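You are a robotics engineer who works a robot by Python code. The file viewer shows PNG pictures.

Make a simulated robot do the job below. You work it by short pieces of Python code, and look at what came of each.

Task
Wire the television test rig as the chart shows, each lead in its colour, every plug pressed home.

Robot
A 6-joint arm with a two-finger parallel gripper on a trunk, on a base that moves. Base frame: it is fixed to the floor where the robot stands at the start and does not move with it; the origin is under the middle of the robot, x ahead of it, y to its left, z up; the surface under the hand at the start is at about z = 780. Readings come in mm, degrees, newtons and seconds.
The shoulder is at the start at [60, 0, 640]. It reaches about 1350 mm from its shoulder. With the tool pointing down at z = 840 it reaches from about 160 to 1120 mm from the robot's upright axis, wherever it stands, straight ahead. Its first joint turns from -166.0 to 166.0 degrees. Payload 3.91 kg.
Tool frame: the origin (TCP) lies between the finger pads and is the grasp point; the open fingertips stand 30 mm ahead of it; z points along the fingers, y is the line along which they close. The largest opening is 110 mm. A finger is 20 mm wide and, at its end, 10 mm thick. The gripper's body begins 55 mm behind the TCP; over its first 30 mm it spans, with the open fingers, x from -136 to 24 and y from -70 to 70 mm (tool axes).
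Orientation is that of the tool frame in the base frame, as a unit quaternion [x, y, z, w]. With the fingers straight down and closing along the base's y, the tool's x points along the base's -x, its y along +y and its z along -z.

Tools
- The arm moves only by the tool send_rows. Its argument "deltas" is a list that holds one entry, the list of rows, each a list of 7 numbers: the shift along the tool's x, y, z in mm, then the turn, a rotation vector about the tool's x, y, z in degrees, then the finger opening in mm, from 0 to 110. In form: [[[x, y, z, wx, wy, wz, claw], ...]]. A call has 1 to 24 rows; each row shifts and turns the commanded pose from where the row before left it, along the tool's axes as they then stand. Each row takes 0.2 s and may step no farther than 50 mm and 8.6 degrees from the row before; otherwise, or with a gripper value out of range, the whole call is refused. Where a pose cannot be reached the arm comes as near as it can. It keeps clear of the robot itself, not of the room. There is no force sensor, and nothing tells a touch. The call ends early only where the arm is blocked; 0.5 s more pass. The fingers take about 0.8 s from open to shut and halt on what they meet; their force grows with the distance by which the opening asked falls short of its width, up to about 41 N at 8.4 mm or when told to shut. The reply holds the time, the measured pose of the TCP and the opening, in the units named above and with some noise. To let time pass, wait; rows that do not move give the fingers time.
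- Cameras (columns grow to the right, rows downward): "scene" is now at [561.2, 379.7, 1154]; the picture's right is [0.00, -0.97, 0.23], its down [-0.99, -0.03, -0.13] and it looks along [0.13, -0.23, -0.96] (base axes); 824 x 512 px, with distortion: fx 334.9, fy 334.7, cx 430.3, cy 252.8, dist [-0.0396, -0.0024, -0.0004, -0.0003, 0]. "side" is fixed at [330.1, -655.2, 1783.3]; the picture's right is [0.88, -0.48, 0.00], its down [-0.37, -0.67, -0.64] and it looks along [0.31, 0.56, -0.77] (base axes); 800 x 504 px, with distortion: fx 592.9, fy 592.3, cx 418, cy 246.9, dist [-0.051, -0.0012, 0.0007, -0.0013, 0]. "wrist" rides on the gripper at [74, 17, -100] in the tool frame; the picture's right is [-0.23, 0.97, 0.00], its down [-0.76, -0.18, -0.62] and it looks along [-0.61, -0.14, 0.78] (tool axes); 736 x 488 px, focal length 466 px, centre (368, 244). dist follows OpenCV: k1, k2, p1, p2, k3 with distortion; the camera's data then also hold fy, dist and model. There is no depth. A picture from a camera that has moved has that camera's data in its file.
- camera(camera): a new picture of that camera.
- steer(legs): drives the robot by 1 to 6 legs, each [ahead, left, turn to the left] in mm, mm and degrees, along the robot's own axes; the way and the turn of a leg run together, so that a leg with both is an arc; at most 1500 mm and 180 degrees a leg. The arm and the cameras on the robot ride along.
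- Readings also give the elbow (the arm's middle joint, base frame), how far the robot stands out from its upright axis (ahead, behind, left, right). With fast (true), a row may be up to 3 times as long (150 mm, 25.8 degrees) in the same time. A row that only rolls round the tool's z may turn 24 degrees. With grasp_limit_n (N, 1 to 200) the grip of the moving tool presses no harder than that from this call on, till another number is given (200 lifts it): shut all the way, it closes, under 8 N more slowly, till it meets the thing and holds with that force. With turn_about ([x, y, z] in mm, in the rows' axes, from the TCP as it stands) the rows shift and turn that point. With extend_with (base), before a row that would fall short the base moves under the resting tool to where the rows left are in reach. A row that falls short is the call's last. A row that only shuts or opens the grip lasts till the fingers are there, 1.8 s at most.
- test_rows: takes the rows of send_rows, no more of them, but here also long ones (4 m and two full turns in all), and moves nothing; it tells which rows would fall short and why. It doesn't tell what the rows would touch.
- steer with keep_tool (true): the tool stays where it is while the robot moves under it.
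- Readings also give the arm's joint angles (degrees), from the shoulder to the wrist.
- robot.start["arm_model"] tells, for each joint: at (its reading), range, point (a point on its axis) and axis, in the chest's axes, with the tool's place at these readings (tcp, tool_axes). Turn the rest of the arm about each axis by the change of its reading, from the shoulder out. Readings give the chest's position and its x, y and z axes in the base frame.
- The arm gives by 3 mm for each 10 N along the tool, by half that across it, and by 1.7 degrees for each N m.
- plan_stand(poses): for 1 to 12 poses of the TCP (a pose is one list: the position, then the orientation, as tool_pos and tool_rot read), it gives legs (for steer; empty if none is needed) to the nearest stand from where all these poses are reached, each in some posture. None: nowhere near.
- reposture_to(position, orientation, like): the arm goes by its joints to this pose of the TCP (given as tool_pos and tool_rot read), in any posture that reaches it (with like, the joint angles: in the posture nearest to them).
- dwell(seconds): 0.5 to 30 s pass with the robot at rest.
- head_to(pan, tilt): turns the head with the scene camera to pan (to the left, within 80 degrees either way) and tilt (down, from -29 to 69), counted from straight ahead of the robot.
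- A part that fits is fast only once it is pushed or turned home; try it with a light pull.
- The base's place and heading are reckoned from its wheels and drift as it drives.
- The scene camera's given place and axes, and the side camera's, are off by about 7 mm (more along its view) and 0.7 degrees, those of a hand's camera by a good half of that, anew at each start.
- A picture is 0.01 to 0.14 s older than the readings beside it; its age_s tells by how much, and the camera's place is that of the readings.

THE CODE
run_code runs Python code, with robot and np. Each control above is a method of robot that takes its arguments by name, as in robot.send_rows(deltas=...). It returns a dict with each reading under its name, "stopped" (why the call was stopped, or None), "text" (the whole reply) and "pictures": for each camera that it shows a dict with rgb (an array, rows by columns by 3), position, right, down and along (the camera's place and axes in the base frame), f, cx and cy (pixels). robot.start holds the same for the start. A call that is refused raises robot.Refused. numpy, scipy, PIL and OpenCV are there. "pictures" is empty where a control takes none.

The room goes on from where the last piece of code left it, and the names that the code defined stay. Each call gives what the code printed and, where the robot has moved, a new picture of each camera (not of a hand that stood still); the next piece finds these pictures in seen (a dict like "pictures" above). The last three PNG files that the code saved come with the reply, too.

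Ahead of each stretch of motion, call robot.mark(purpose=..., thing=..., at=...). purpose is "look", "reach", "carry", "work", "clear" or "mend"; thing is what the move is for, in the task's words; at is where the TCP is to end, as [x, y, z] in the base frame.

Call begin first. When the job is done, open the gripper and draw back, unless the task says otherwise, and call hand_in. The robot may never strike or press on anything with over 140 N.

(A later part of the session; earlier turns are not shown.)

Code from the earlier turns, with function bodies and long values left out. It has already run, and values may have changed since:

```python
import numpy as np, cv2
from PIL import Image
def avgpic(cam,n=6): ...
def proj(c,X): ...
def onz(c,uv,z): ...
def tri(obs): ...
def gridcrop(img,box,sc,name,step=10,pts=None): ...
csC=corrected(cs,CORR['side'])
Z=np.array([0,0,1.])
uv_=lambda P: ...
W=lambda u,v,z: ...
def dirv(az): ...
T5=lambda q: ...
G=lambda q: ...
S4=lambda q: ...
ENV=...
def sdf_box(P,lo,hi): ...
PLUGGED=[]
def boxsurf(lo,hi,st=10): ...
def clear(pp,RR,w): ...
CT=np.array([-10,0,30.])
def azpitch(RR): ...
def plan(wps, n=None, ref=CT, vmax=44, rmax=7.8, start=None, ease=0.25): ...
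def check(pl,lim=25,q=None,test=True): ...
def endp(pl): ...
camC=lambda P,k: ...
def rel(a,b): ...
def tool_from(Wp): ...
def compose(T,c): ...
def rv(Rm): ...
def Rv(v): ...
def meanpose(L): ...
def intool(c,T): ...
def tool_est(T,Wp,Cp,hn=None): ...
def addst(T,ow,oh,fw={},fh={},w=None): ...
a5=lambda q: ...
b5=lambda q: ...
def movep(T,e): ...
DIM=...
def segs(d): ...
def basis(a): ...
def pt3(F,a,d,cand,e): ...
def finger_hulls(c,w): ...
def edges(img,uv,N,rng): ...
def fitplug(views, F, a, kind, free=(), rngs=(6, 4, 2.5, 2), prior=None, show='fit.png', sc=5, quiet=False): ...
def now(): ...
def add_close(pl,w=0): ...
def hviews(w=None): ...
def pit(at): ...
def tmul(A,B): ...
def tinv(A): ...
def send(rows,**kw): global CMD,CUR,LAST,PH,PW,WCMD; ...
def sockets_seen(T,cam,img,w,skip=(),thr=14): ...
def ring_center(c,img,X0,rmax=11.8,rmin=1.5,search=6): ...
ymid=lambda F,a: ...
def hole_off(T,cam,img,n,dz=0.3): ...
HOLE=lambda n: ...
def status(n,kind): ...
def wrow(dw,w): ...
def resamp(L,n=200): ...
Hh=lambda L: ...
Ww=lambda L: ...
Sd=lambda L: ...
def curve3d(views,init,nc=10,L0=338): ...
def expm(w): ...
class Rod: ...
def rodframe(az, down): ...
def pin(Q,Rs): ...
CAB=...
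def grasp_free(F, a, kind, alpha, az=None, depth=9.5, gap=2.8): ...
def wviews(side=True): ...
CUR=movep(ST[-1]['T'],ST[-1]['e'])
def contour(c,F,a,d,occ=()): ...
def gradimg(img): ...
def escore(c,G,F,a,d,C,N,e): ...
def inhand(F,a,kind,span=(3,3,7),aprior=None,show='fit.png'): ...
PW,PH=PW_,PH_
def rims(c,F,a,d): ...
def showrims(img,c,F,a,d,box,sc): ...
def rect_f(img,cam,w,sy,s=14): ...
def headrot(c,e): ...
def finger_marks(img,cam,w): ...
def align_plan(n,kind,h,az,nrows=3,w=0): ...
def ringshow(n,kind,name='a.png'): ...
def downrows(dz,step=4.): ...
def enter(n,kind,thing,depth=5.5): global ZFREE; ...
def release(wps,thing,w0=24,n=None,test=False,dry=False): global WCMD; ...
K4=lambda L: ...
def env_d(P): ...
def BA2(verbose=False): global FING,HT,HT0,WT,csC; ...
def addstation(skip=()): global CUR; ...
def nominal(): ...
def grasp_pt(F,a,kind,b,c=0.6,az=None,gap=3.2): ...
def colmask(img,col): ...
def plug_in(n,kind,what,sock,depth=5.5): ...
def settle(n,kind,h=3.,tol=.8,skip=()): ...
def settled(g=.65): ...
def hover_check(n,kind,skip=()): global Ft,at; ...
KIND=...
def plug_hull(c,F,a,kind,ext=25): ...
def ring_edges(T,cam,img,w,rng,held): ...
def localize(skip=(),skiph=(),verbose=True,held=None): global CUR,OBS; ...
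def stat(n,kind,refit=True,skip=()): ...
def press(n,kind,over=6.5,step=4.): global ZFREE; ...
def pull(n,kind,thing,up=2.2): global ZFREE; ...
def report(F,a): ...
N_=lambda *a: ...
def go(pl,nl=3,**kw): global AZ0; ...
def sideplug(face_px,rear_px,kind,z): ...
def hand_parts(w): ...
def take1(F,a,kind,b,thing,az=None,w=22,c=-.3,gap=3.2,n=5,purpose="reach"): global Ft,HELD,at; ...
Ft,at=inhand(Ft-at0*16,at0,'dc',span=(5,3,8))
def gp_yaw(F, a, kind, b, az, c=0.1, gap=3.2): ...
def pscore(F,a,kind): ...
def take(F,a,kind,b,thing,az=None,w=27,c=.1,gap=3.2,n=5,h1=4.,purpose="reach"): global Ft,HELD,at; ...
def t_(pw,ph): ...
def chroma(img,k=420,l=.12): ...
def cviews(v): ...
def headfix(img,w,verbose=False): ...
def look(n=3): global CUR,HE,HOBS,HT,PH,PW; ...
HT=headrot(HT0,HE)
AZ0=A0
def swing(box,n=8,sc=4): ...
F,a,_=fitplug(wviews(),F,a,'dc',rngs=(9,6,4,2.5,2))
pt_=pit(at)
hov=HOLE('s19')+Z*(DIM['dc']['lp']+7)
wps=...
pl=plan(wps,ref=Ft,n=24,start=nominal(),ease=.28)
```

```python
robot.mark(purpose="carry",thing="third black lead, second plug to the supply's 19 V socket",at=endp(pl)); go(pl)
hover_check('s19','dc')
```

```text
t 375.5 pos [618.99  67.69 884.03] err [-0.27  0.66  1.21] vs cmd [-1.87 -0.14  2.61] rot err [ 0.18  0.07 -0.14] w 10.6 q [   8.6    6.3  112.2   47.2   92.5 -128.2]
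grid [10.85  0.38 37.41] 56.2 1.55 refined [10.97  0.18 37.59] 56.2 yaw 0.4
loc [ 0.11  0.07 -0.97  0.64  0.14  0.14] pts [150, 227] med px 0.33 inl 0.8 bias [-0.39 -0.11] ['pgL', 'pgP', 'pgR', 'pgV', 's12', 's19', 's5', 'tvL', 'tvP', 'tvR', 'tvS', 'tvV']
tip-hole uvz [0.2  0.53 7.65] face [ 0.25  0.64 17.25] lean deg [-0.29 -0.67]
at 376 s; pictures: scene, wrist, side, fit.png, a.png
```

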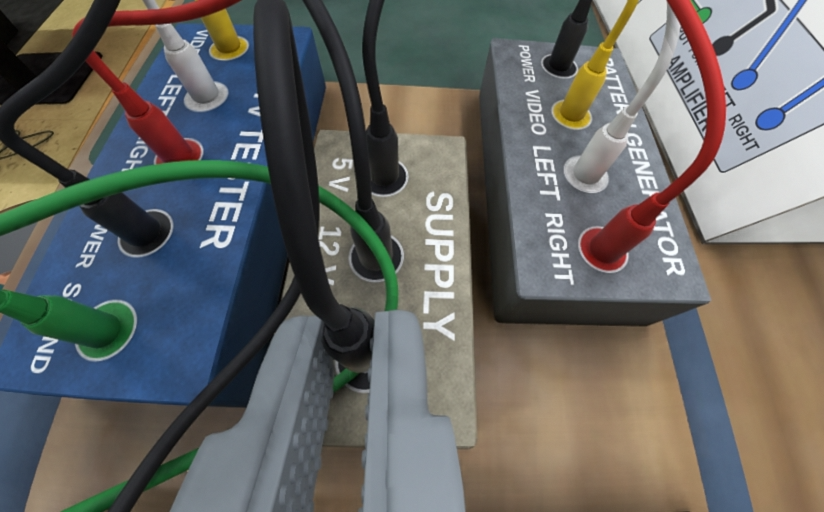

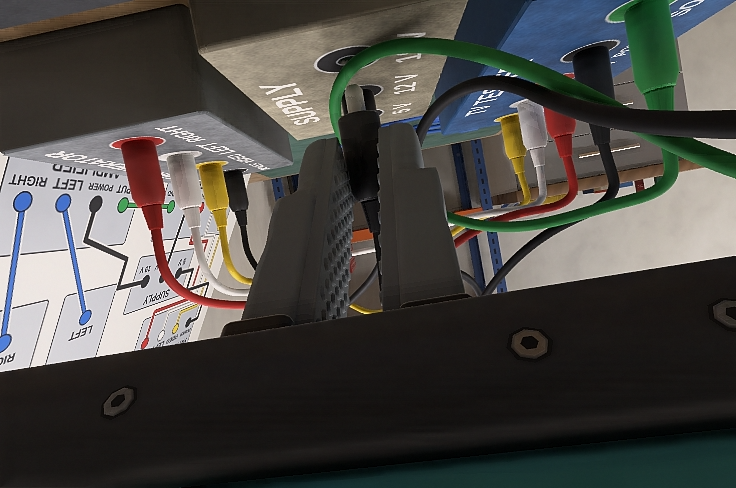

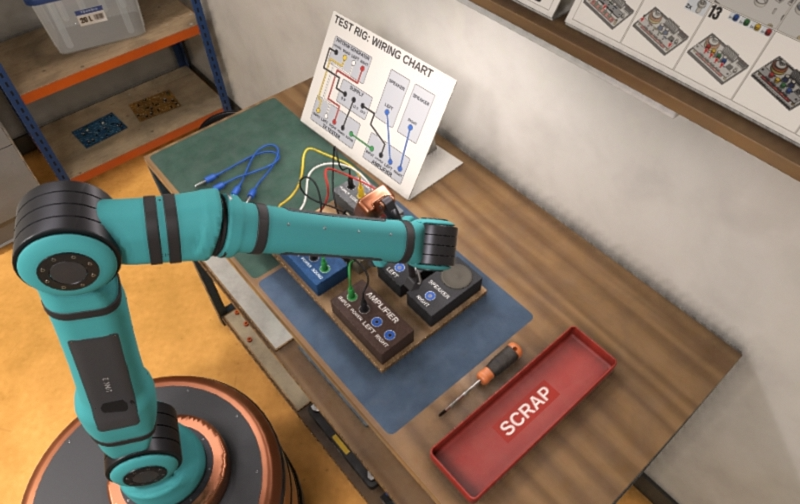

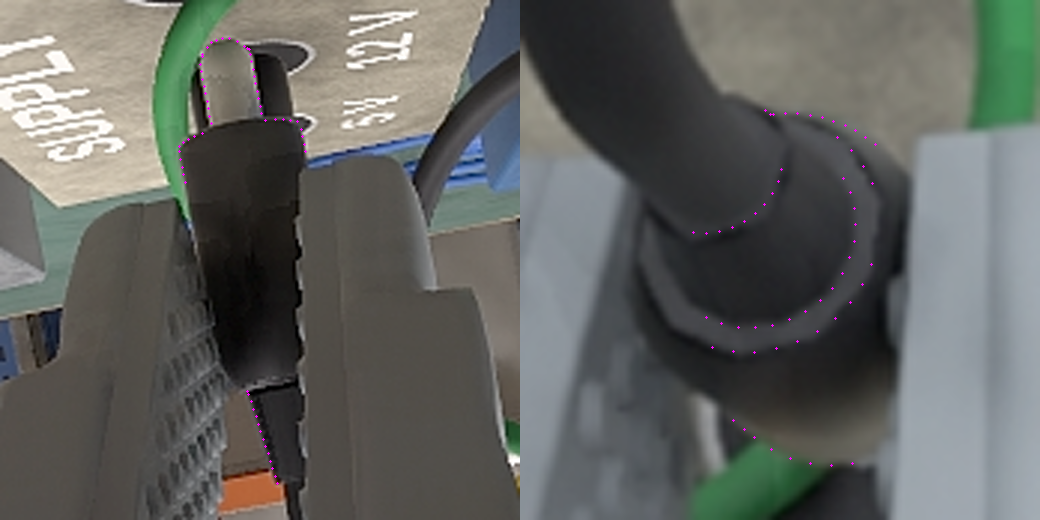

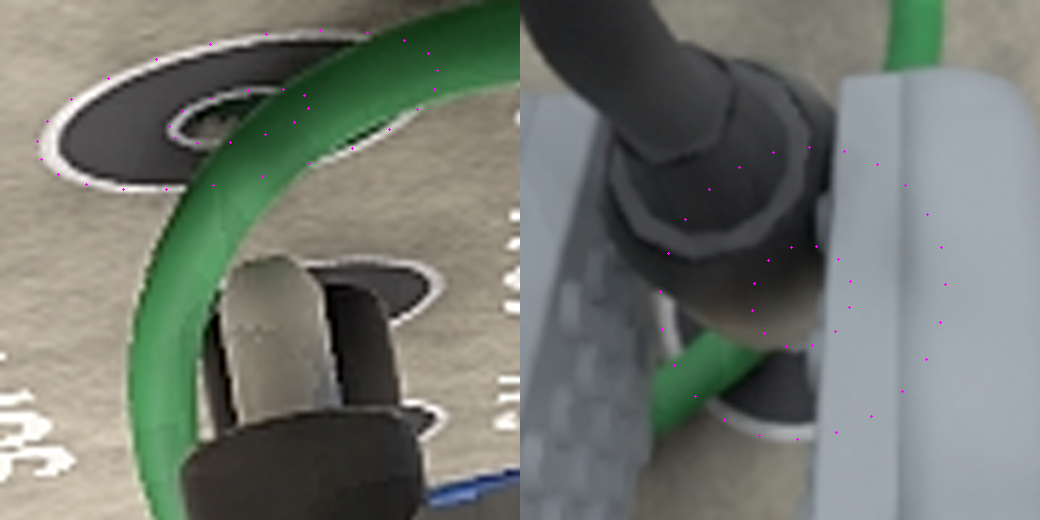

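```python
cH=compose(CUR,HT); cW=compose(CUR,WT)
gH1=np.array([(0,222),(60,198),(130,178),(200,169),(265,172),(320,195),(365,232),(388,275),(391,308)],float)
gH2=np.array([(360,372),(346,378),(334,386)],float); gH3=np.array([(193,460),(130,488),(68,510)],float)
gW1=np.array([(734,168),(670,140),(600,100),(540,75),(480,55),(420,45),(375,51),(345,75),(335,105),(338,128)],float)
gW2=np.array([(452,222),(500,228),(570,215),(640,200),(667,182),(666,135)],float)
def match(cA,LA,cB,LB,n=400):
    B_=resamp(LB,n); out=[]
    for p in LA:
        rs=[tri([(cA,p),(cB,q)]) for q in B_[::2]]; e=np.array([np.abs(r[1]).sum() for r in rs])
        ks=[k for k in range(1,len(e)-1) if e[k]<=e[k-1] and e[k]<=e[k+1] and e[k]<2.5]
        out.append([uv_(rs[k][0]).round() for k in ks]); print(p,out[-1])
    return out
match(cW,gW1,cH,np.vstack([gH1[4:],[(380,350)],gH2,[(265,424)],gH3])); print()
match(cW,gW2,cH,gH1); print()
bH=np.array([(305,250),(290,295),(250,350),(200,405),(150,465),(115,511)],float); bW=np.array([(420,135),(440,100),(480,83),(530,88),(600,113),(670,124),(734,127)],float)
match(cW,bW,cH,bH)
Image.fromarray(cv2.resize((255*(PW['rgb']/255.)**.7).astype(np.uint8),None,fx=2,fy=2,interpolation=cv2.INTER_CUBIC)).save('a.png')
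Image.fromarray(cv2.resize((255*(PH['rgb']/255.)**.7).astype(np.uint8),None,fx=2,fy=2,interpolation=cv2.INTER_CUBIC)).save('b.png')
```

```text
[734. 168.] []
[670. 140.] []
[600. 100.] [array([563., -77., 868.])]
[540.  75.] [array([573., -71., 859.])]
[480.  55.] [array([584., -64., 849.])]
[420.  45.] [array([583.,  45., 808.]), array([597., -56., 841.])]
[375.  51.] [array([605.,  25., 813.]), array([608., -48., 838.])]
[345.  75.] [array([619.,  -1., 828.]), array([618., -42., 841.])]
[335. 105.] [array([624., -19., 843.]), array([624., -21., 843.]), array([624., -29., 846.]), array([623., -34., 847.])]
[338. 128.] [array([625., -21., 851.]), array([623., -37., 855.])]

[452. 222.] [array([590.,  -6., 891.])]
[500. 228.] [array([574., -13., 896.])]
[570. 215.] [array([552., -22., 896.])]
[640. 200.] []
[667. 182.] []
[666. 135.] []

[420. 135.] [array([597., -20., 859.])]
[440. 100.] [array([590., -30., 851.])]
[480.  83.] [array([581., -46., 852.])]
[530.  88.] [array([573., -64., 860.])]
[600. 113.] []
[670. 124.] []
[734. 127.] []
at 376 s; pictures: a.png, b.png
```

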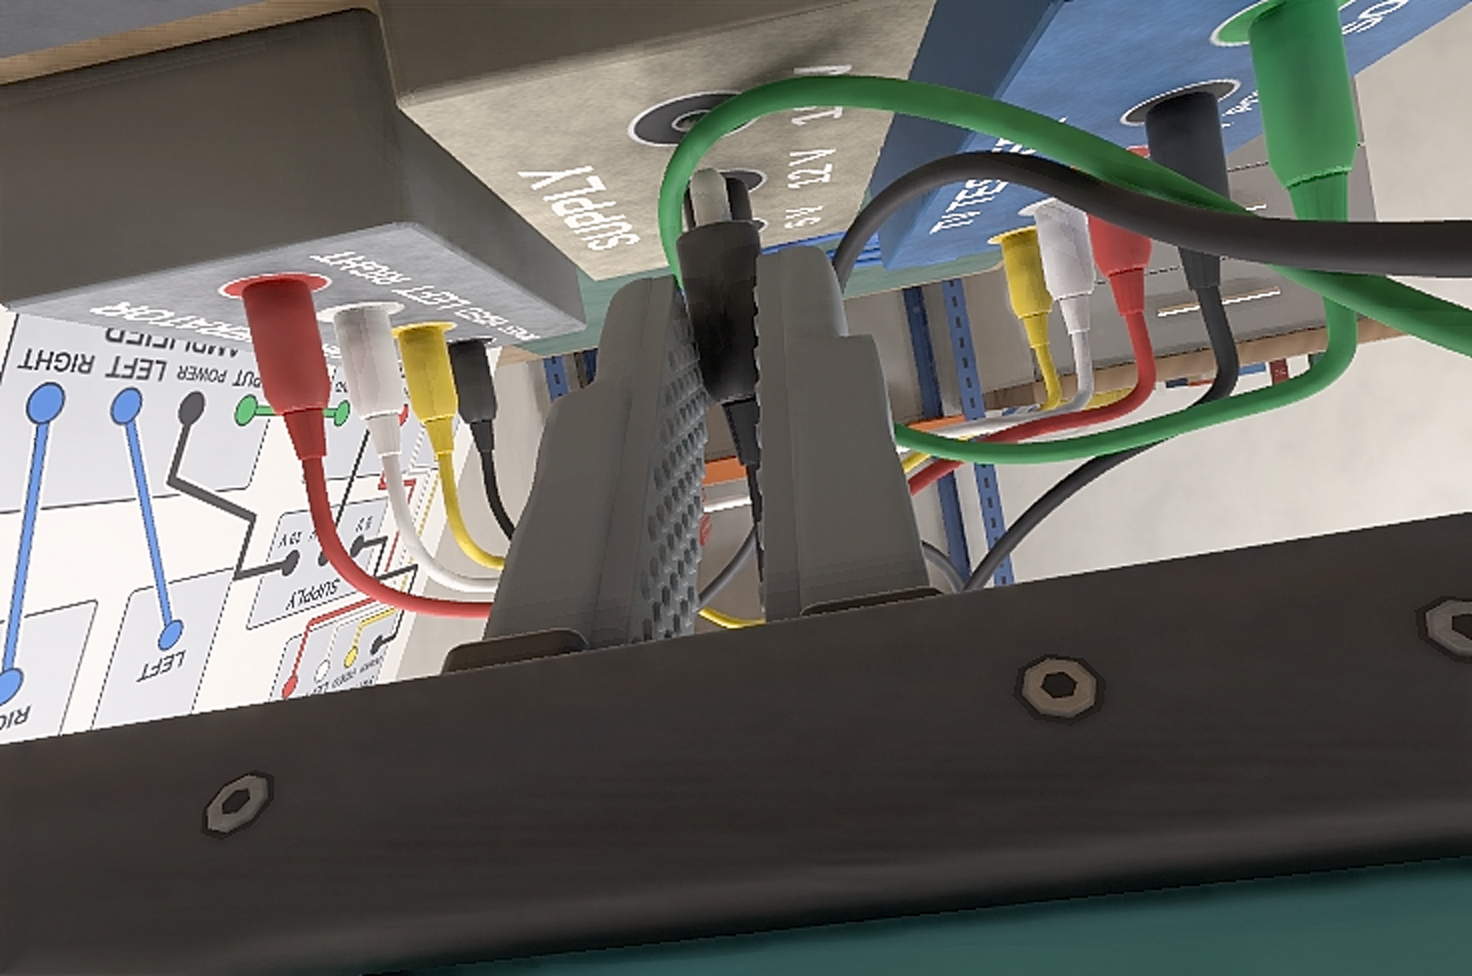

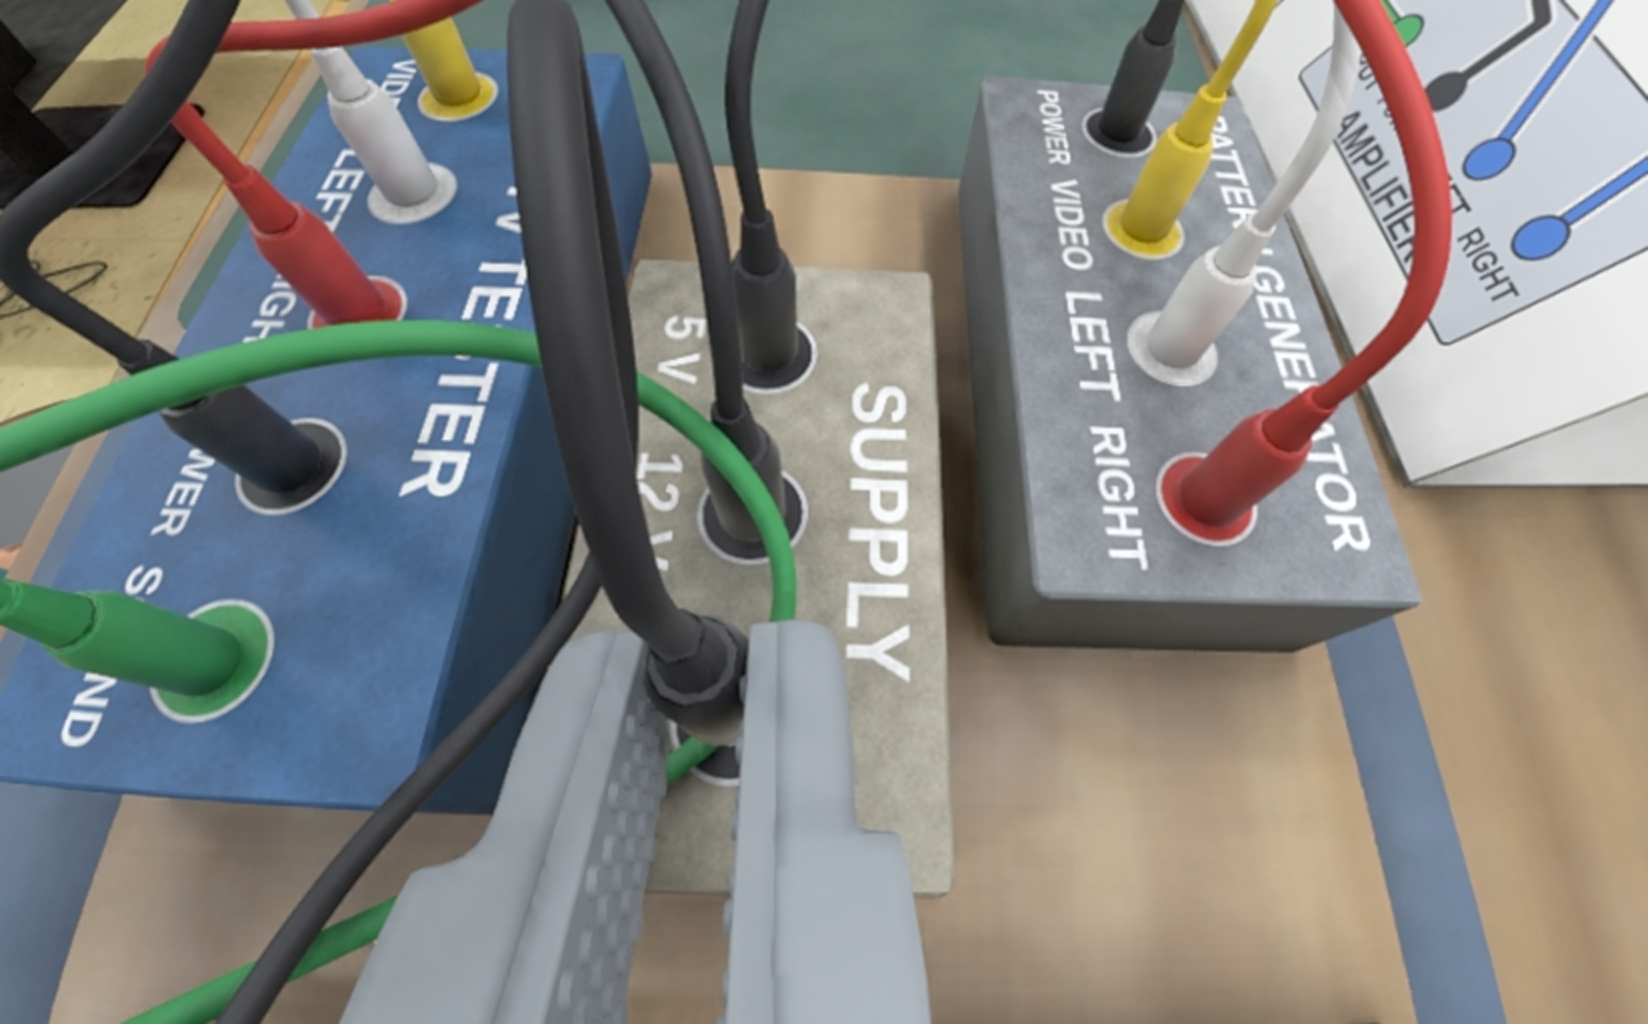

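```python
steps=[(-3,3,-2.5),(-1,1,-4.2),(6,-4.5,0),(8,-6,0),(7,-5.5,0),(3,-2.5,0)]
robot.mark(purpose="mend",thing="green lead's loop, lying across the 19 V socket",at=[float(v) for v in CUR[0]+W(*np.sum(steps,0))])
send([wrow(W(*s),0) for s in steps]); look(); localize(); status('s19','dc'); ringshow('s19','dc')
```

```text
loc [ 0.43 -0.53 -1.55  0.67  0.2   0.21] pts [138, 225] med px 0.41 inl 0.74 bias [-0.22 -0.07] ['pgL', 'pgP', 'pgR', 'pgV', 's12', 's19', 's5', 'tvL', 'tvP', 'tvR', 'tvS', 'tvV']
tip-hole uvz [ 19.5  -14.35   0.13] face [ 19.56 -14.26   9.73] lean deg [-0.38 -0.55]
at 377 s; pictures: scene, wrist, side, a.png
```

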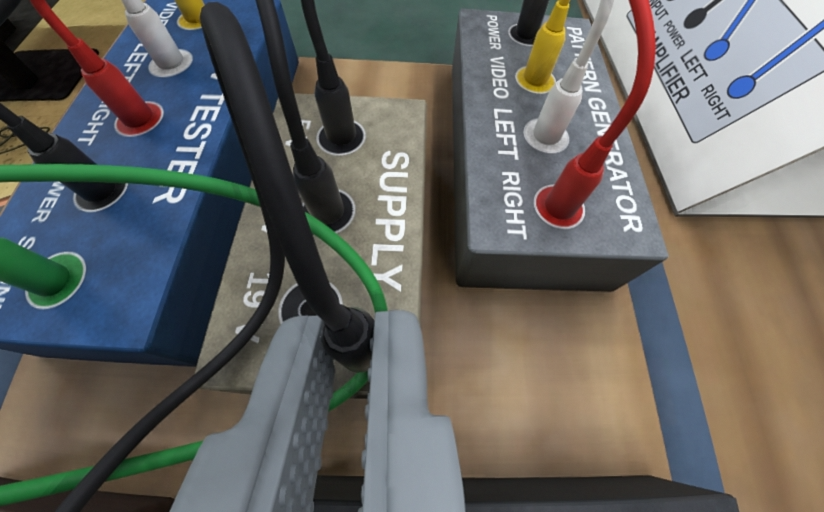

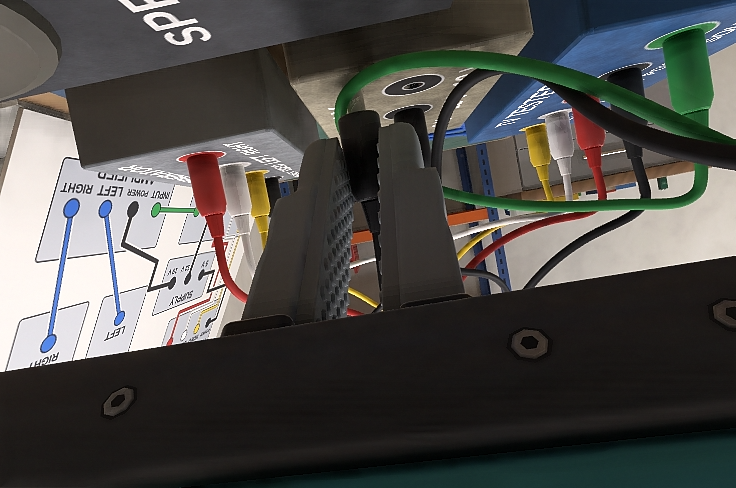

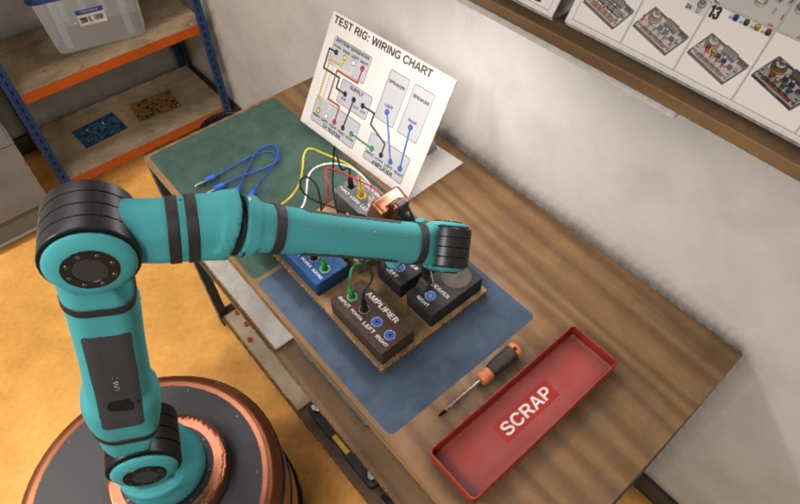

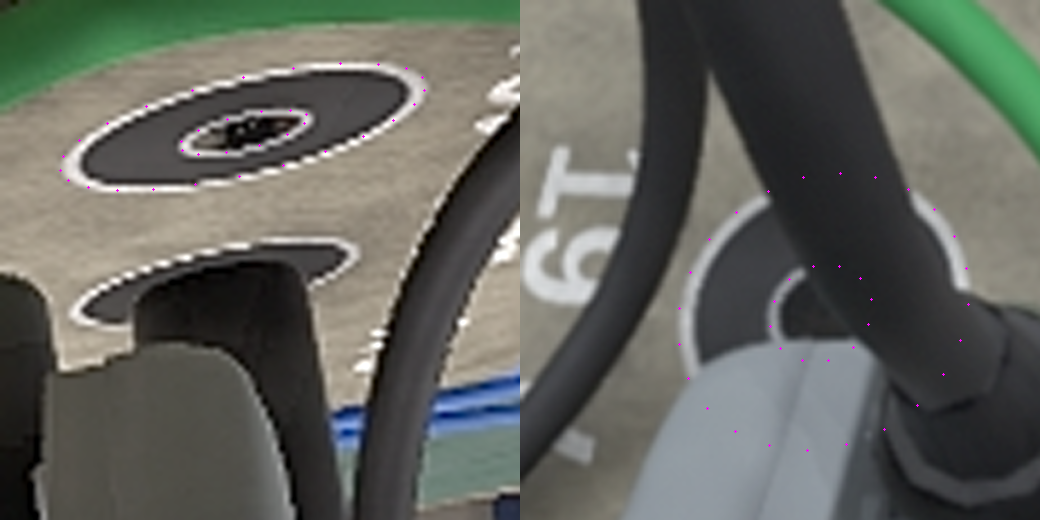

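```python
er=status('s19','dc'); d=-er+Z*4.2
robot.mark(purpose="carry",thing="third black lead, second plug to the supply's 19 V socket",at=[float(v) for v in CUR[0]+d])
hz=np.array([d[0],d[1],0])
send([wrow(hz*.1+Z*d[2]*.7,0),wrow(hz*.4+Z*d[2]*.3,0),wrow(hz*.35,0),wrow(hz*.15,0)]); look(); hover_check('s19','dc')
```

```text
tip-hole uvz [ 19.5  -14.35   0.13] face [ 19.56 -14.26   9.73] lean deg [-0.38 -0.55]
grid [10.85  0.18 37.33] 56.2 1.58 refined [10.92  0.17 37.59] 56.1 yaw 0.4
loc [-0.13 -0.07 -1.16  0.69  0.16  0.13] pts [157, 235] med px 0.37 inl 0.76 bias [-0.27 -0.07] ['pgL', 'pgP', 'pgR', 'pgV', 's12', 's19', 's5', 'tvL', 'tvP', 'tvR', 'tvS', 'tvV']
tip-hole uvz [1.5 0.6 5.4] face [ 1.54  0.69 15.  ] lean deg [-0.26 -0.54]
at 378 s; pictures: scene, wrist, side, fit.png, a.png
```

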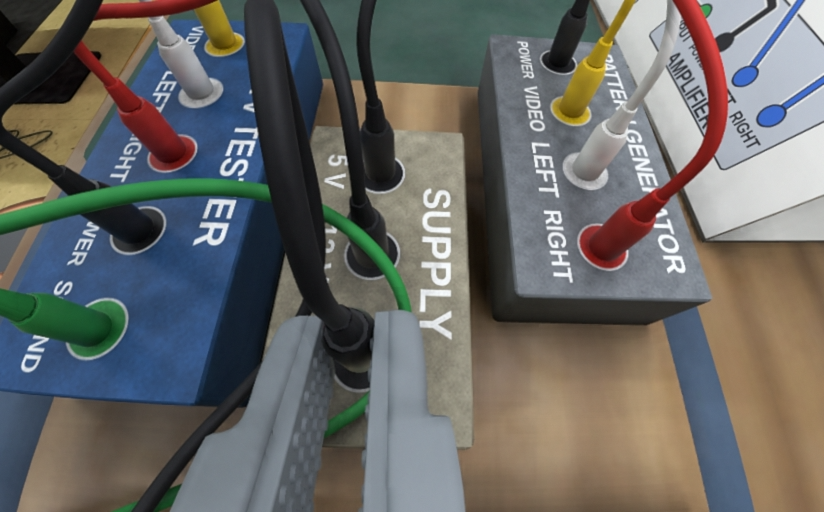

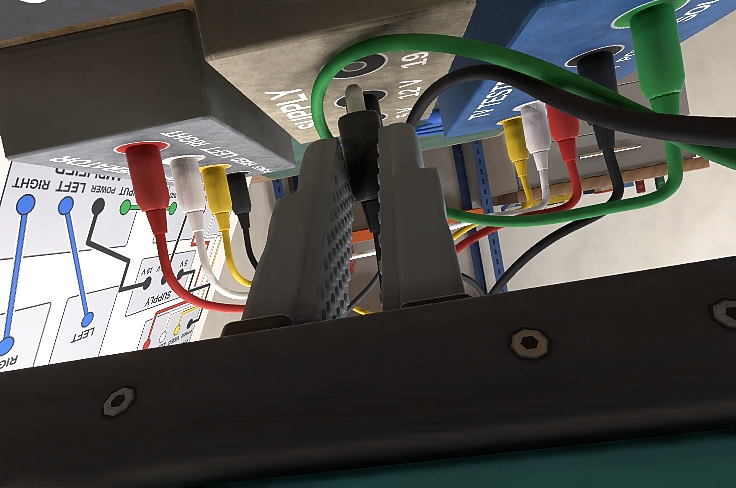

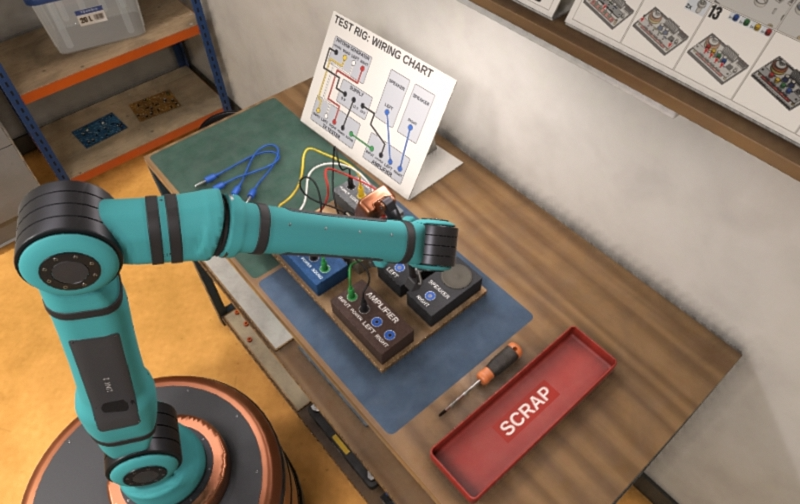

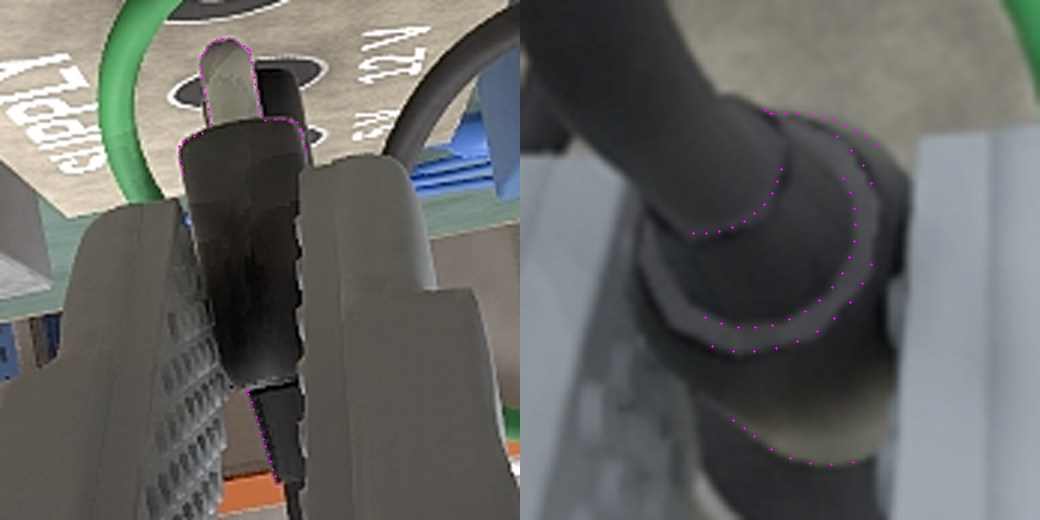

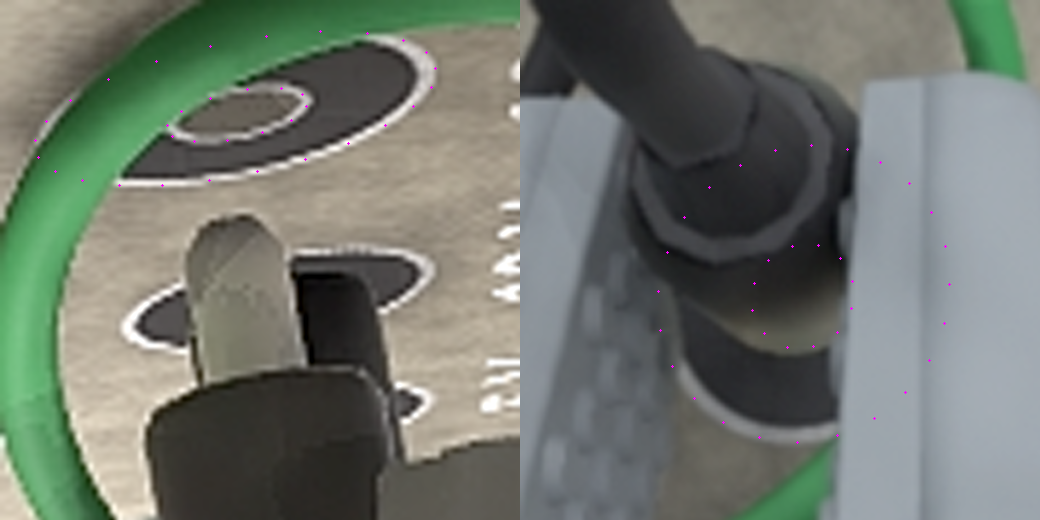

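```python
ok=plug_in('s19','dc','black',"the supply's 19 V socket")
```

```text
tip-hole uvz [1.5 0.6 5.4] face [ 1.54  0.69 15.  ] lean deg [-0.26 -0.54]
tip-hole uvz [-0.04 -0.31  2.96] face [ 0.   -0.22 12.56] lean deg [-0.29 -0.53]
tip-hole uvz [-0.04 -0.31  2.96] face [ 0.   -0.22 12.56] lean deg [-0.29 -0.53]
  grip shift [0.1 0.2 0.1] turn -0.1
tip-hole uvz [ 0.21 -0.11 -3.77] face [ 0.26 -0.04  5.83] lean deg [-0.32 -0.45]
  give 1.7
  grip shift [-0.   0.2 -0.1] turn -0.1
tip-hole uvz [ 0.   -0.07 -8.94] face [ 0.03 -0.1   0.66] lean deg [-0.19  0.14]
  give 7.2
  grip shift [-0.5  0.2 -0.5] turn 0.2
tip-hole uvz [ 0.   -0.16 -8.86] face [ 0.07 -0.08  0.74] lean deg [-0.41 -0.48]
  give -1.5
HOME
at 382 s; pictures: scene, wrist, side, a.png
```

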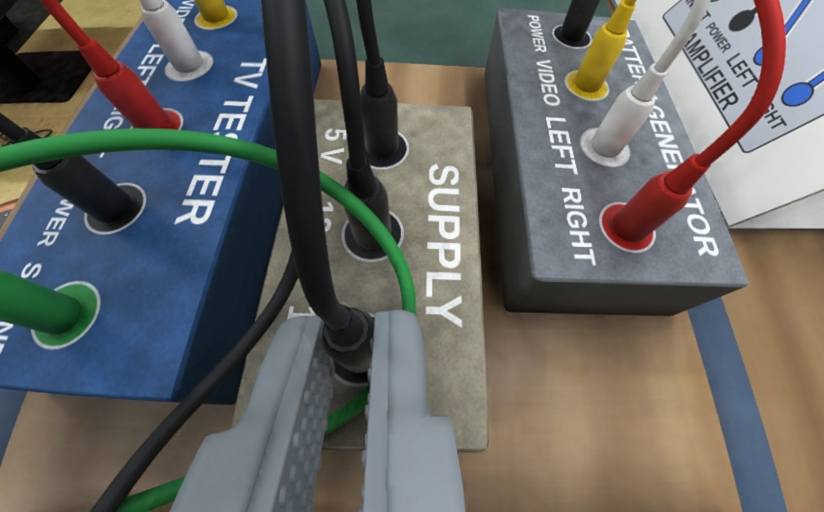

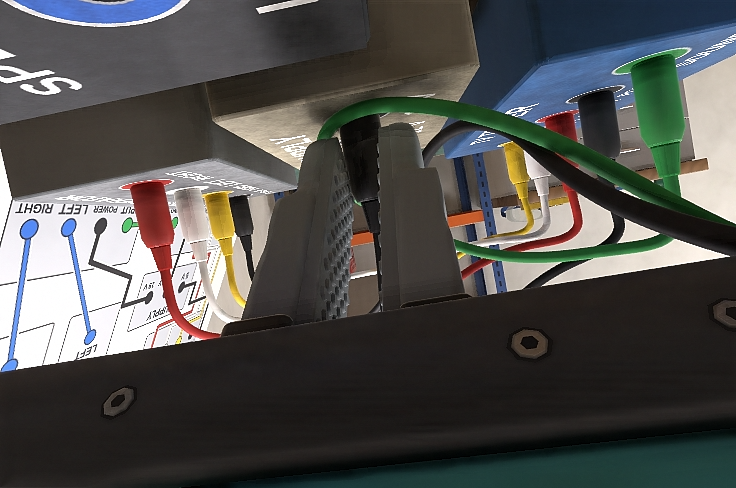

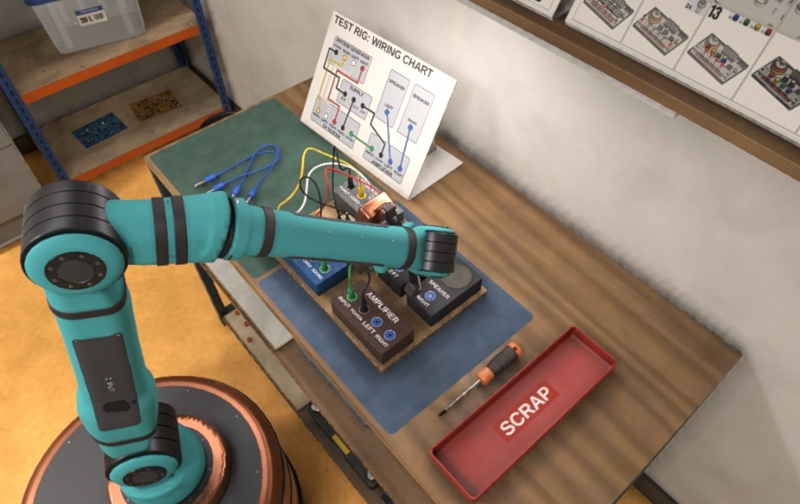

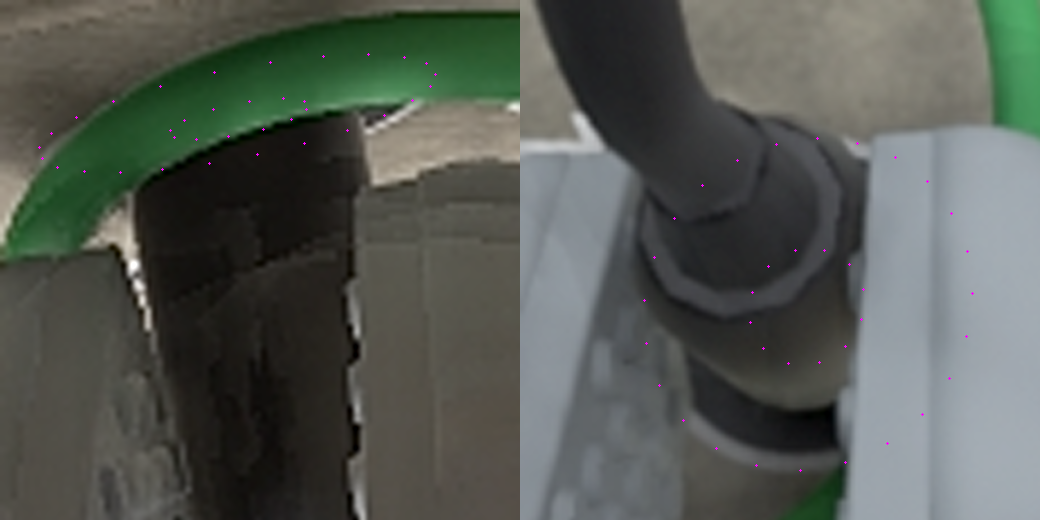

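```python
PLUGGED.append('s19'); HELD=None
CAB['green']=resamp([W(525,-32,872),W(530,-30,893),W(552,-22,896),W(590,-6,891),W(622,-15,865),W(630,-40,841),W(605,-58,840),W(573,-75,859),W(545,-103,890),W(528,-120,895),W(525,-123,872)],80)
CAB['black3']=resamp([W(525,-161,872),W(530,-155,895),W(550,-115,885),W(573,-64,860),W(590,-30,851),W(603,-12,880),W(610,-8,915),W(616,-28,910),W(617,-38,872)],80)
PS=avgpic('side',8); gridcrop(PS['rgb'],(185,135,295,215),10,'a.png')
F,a=sideplug((213.8,188.3),(224,183),'jack',787.6)
C,az,_,_=grasp_pt(F,a,'jack',35); print(az)
P0=CUR[0]+CUR[1]@CT; h=dirv(288)
wps=[(P0+h*42+34*Z,287,-53,26),(W(590,-130,975),258,-36,30),(W(480,-20,1050),218,-12,30),(W(440,190,1020),197,12,32),(W(470,340,900),193,30,32),(C+Z*43,az,35,32)]
pl=release(wps[:2],"",n=12,dry=True,w0=22)
e=pl['poses'][-1]; A0=AZ0; AZ0=258; pl2=plan(wps[2:],n=24,start=(e[0],e[1]),ease=.22); AZ0=A0; check(pl2,test=False,lim=40,q=pl['q'])
```

```text
plug uvz [484.   376.27 787.6 ] heading 193.6 up -0.0
193.62026503068984
rows 13 max step 27.9 5.0 qmin [   9.   -5.  106.   36.   82. -130.] qmax [  16.    8.  113.   48.   95. -100.] dq [1. 2. 2. 2. 2. 4.] OK
  near: {('finger', 'cab_green'): (np.float64(-0.3), 0), ('finger', 'plug_s19'): (np.float64(2.1), 0), ('finger', 'su'): (np.float64(5.7), 0), ('finger', 'cab_black3'): (np.float64(7.0), 0), ('wcam', 'sr'): (np.float64(8.9), 0), ('body', 'cab_black3'): (np.float64(18.4), 0), ('finger', 'plug_s12'): (np.float64(24.5), 0), ('wcam', 'sl'): (np.float64(24.9), 0)}
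rows 24 max step 41.4 7.3 qmin [ -47.  -22.  102.    0.   77. -100.] qmax [ 16.  13. 110.  36. 100.  32.] dq [ 7.  4.  2.  6.  4. 13.] OK
  near: {}
at 382 s; pictures: a.png
```

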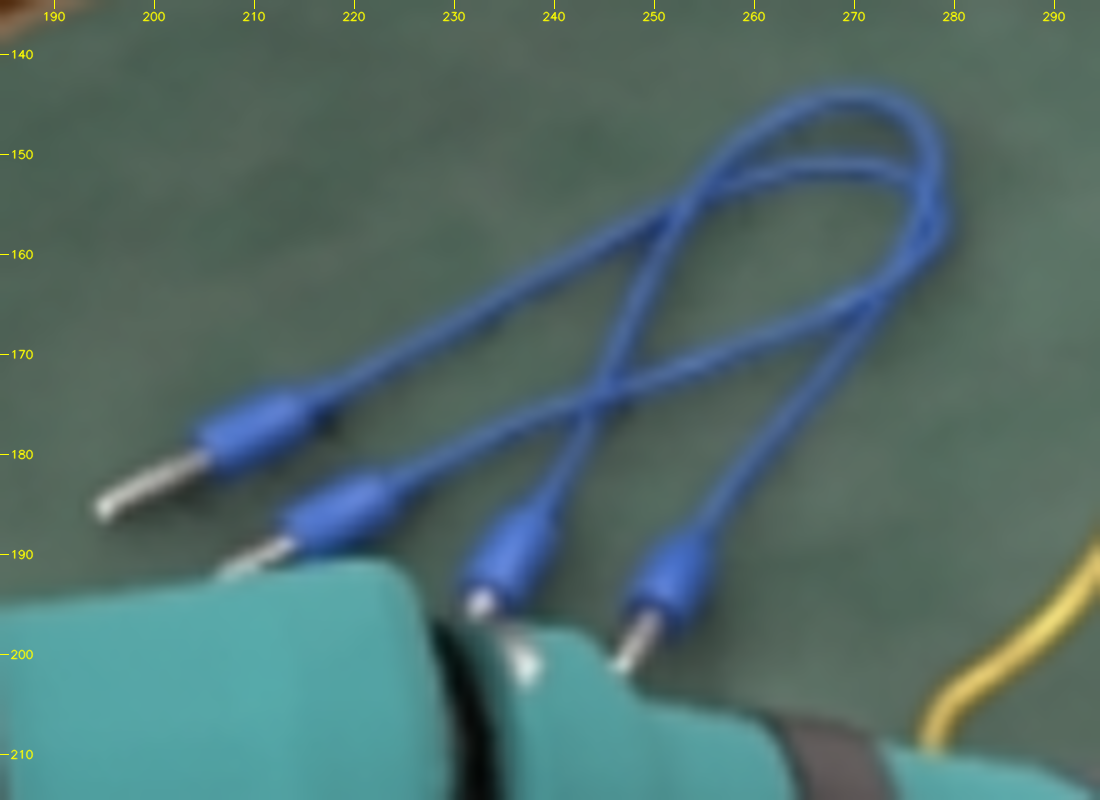

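```python
robot.mark(purpose="clear",thing="third black lead, plug in the supply's 19 V socket",at=endp(pl)); go(pl,5); localize()
def seatcheck(ns,show='fit.png'):
    for n_ in ns:
        vs=[v for v in wviews() if (lambda p:(p>12).all() and (p[:,0]<v[1].shape[1]-12).all() and (p[:,1]<v[1].shape[0]-12).all())(proj(v[0],[HOLE(n_),HOLE(n_)+36*Z]))]
        if not vs: print(n_,'not seen'); continue
        F0=HOLE(n_)+.3*Z
        F1,a1,_=fitplug(vs,F0,-Z,KIND[n_],rngs=(2.5,1.8,1.4),prior=lambda F,a:np.r_[(F-F0)[:2]/.05,a[:2]/.001],quiet=True,show=show if n_==ns[0] else None); print(n_,len(vs),'face above top',(F1-HOLE(n_)).round(2))
seatcheck(['s19','s12','s5','tvS','pgR'])
```

```text
t 385.0 pos [597.75 -25.19 996.95] err [-1.04  3.26  3.55] vs cmd [-1.71  0.68  2.69] rot err [-0.67 -0.26  0.01] w 29.2 q [  15.5   -6.1  108.1   35.8   81.7 -100.1]
loc [ 0.21 -0.45 -0.48  0.28  0.21  0.09] pts [22, 337] med px 0.13 inl 0.95 bias [0.05 0.07] ['amI', 'amL', 'amP', 'amR', 'pgL', 'pgR', 's12', 's19', 's5', 'spL', 'spR', 'tvL', 'tvP', 'tvR', 'tvS']
s19 2 face above top [-0.4   0.04  2.72]
s12 2 face above top [-0.03  0.    1.44]
s5 2 face above top [-0.01  0.   -0.71]
tvS 1 face above top [0.02 0.01 0.74]
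pgR 2 face above top [-0.48  0.01 -1.03]
at 385 s; pictures: scene, wrist, side, fit.png
```

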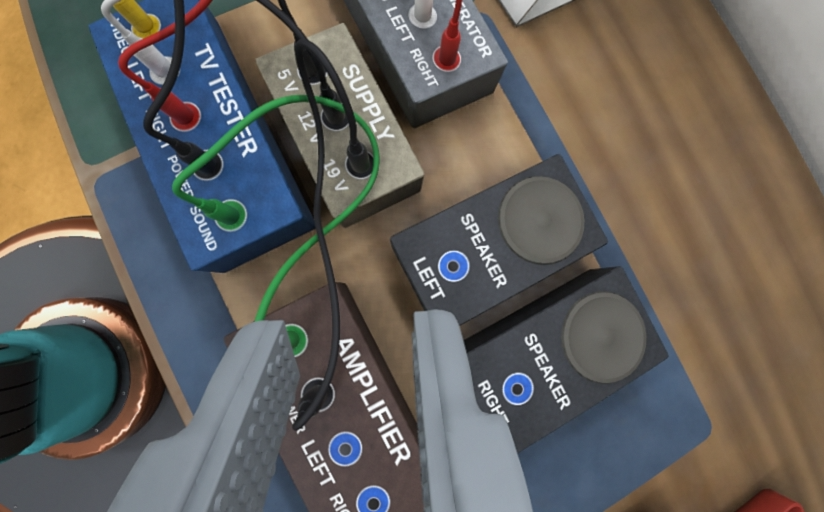

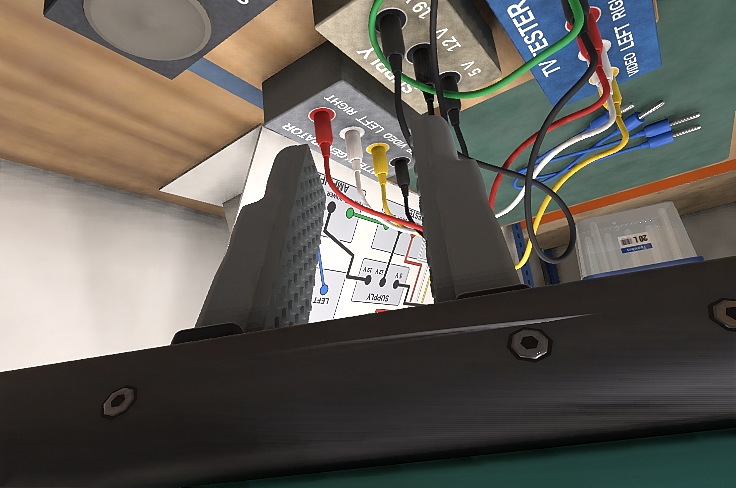

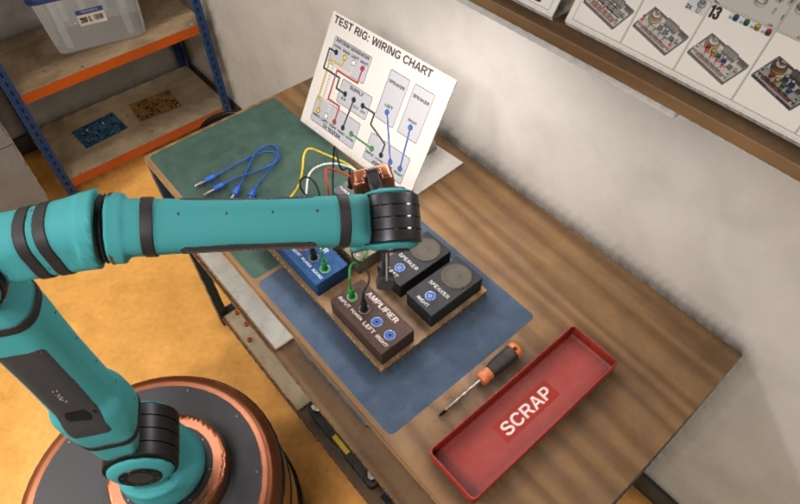

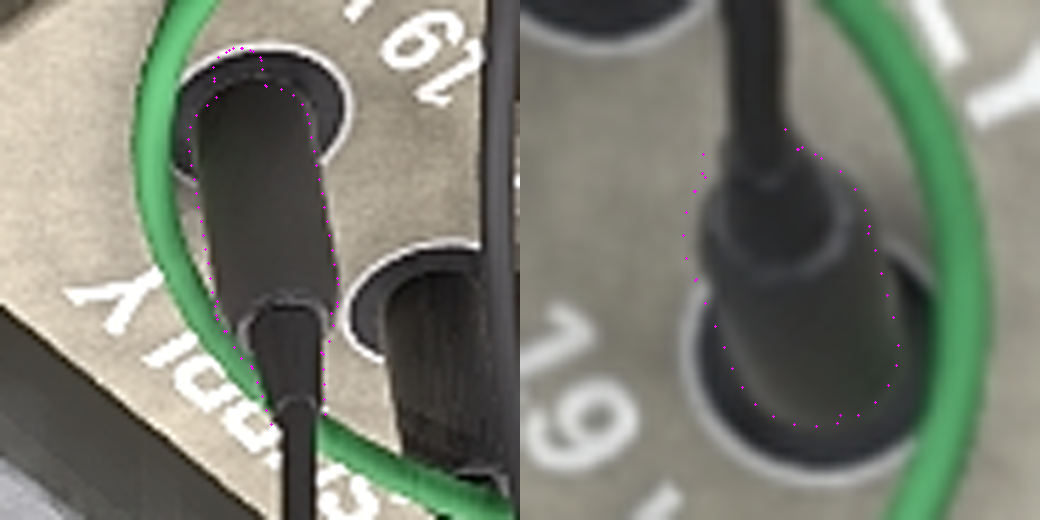

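```python
def seatshow(ns,cam='w',name='a.png',dz=.3,img=None,c=None):
    c=c or compose(CUR,WT if cam=='w' else HT); img=(PW if cam=='w' else PH)['rgb'] if img is None else img; ims=[]
    for n_ in ns:
        d=DIM[KIND[n_]]; H=HOLE(n_)+dz*Z; ends=proj(c,[H,H+36*Z]); cen=ends.mean(0); h=int(max(np.abs(ends-cen).max()*1.35+6,20)); s=520/(2*h)
        x0,y0=max(int(cen[0]-h),0),max(int(cen[1]-h),0); sub=img[y0:y0+2*h,x0:x0+2*h]; im=np.zeros((520,520,3),np.uint8)
        if sub.size:
            sub=cv2.resize((255*(sub/255.)**.55).astype(np.uint8),None,fx=s,fy=s,interpolation=cv2.INTER_CUBIC)[:520,:520]; im[:sub.shape[0],:sub.shape[1]]=sub
        for hh,rr in((0,d['r']),(d['l2'],d['r2']),(d['l3'],d['r4'])):
            for q in (proj(c,H+hh*Z+rr*np.array([dirv(a) for a in range(0,360,20)]))-[x0,y0]+.5)*s-.5: cv2.circle(im,(int(round(q[0])),int(round(q[1]))),1,(255,0,255),-1)
        cv2.putText(im,n_,(5,20),0,.7,(255,255,0),2); ims.append(im)
    Image.fromarray(np.hstack(ims)).save(name)
seatshow(['s19','s12','pgR'])
```

```text
at 385 s; pictures: a.png
```

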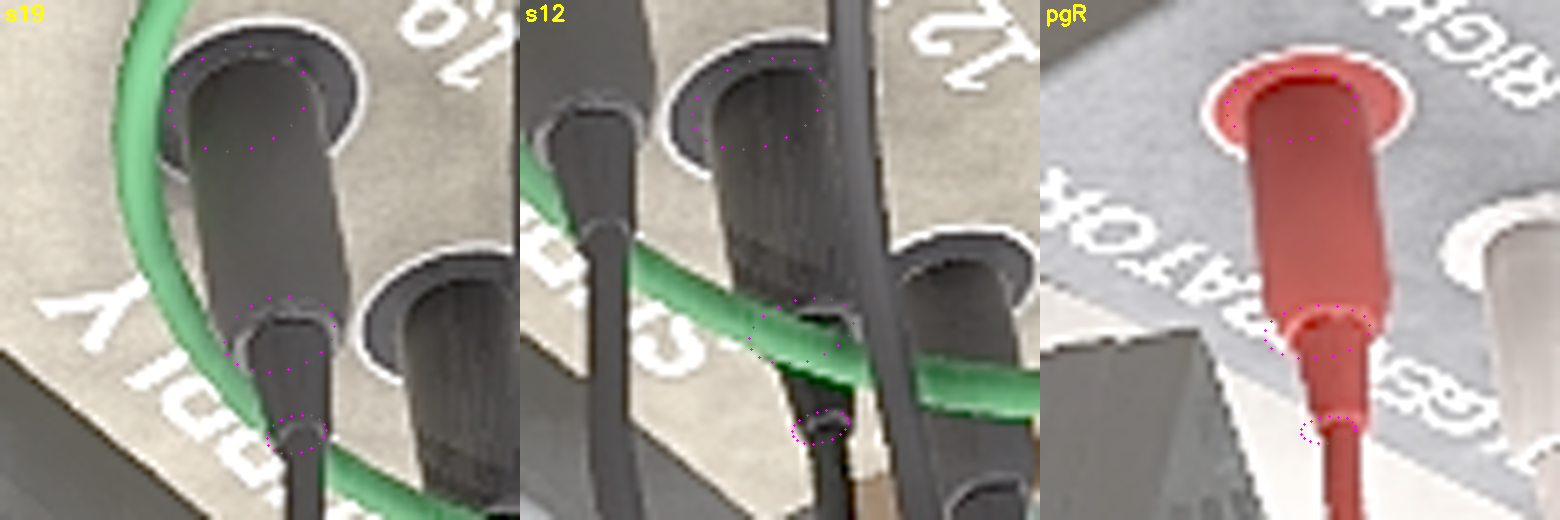

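```python
pl=plan(wps[2:],n=24,start=nominal(),ease=.25); check(pl,test=False,lim=40)
robot.mark(purpose="reach",thing="first blue lead's first plug",at=endp(pl)); go(pl,4)
F,a,d=fitplug(wviews(),F,a,'jack',rngs=(9,6,4,2.5,2)); report(F,a)
```

```text
rows 24 max step 42.9 7.6 qmin [-47. -22. 102.   0.  77. -99.] qmax [ 15.  13. 110.  35. 100.  32.] dq [ 7.  4.  2.  6.  4. 13.] OK
  near: {}
t 390.5 pos [424.26 479.41 855.8 ] err [2.21 3.2  1.84] vs cmd [0.61 2.4  3.24] rot err [0.11 0.11 0.13] w 31.2 q [-46.7  12.7 101.4  18.4  95.8  29.8]
fit F [391.91 467.28 789.09] axis [-0.96 -0.29  0.04] n [149, 166] med res px 0.42 {}
plug uvz [481.25 374.63 789.09] heading 196.6 up 2.6
at 391 s; pictures: scene, wrist, side, fit.png
```

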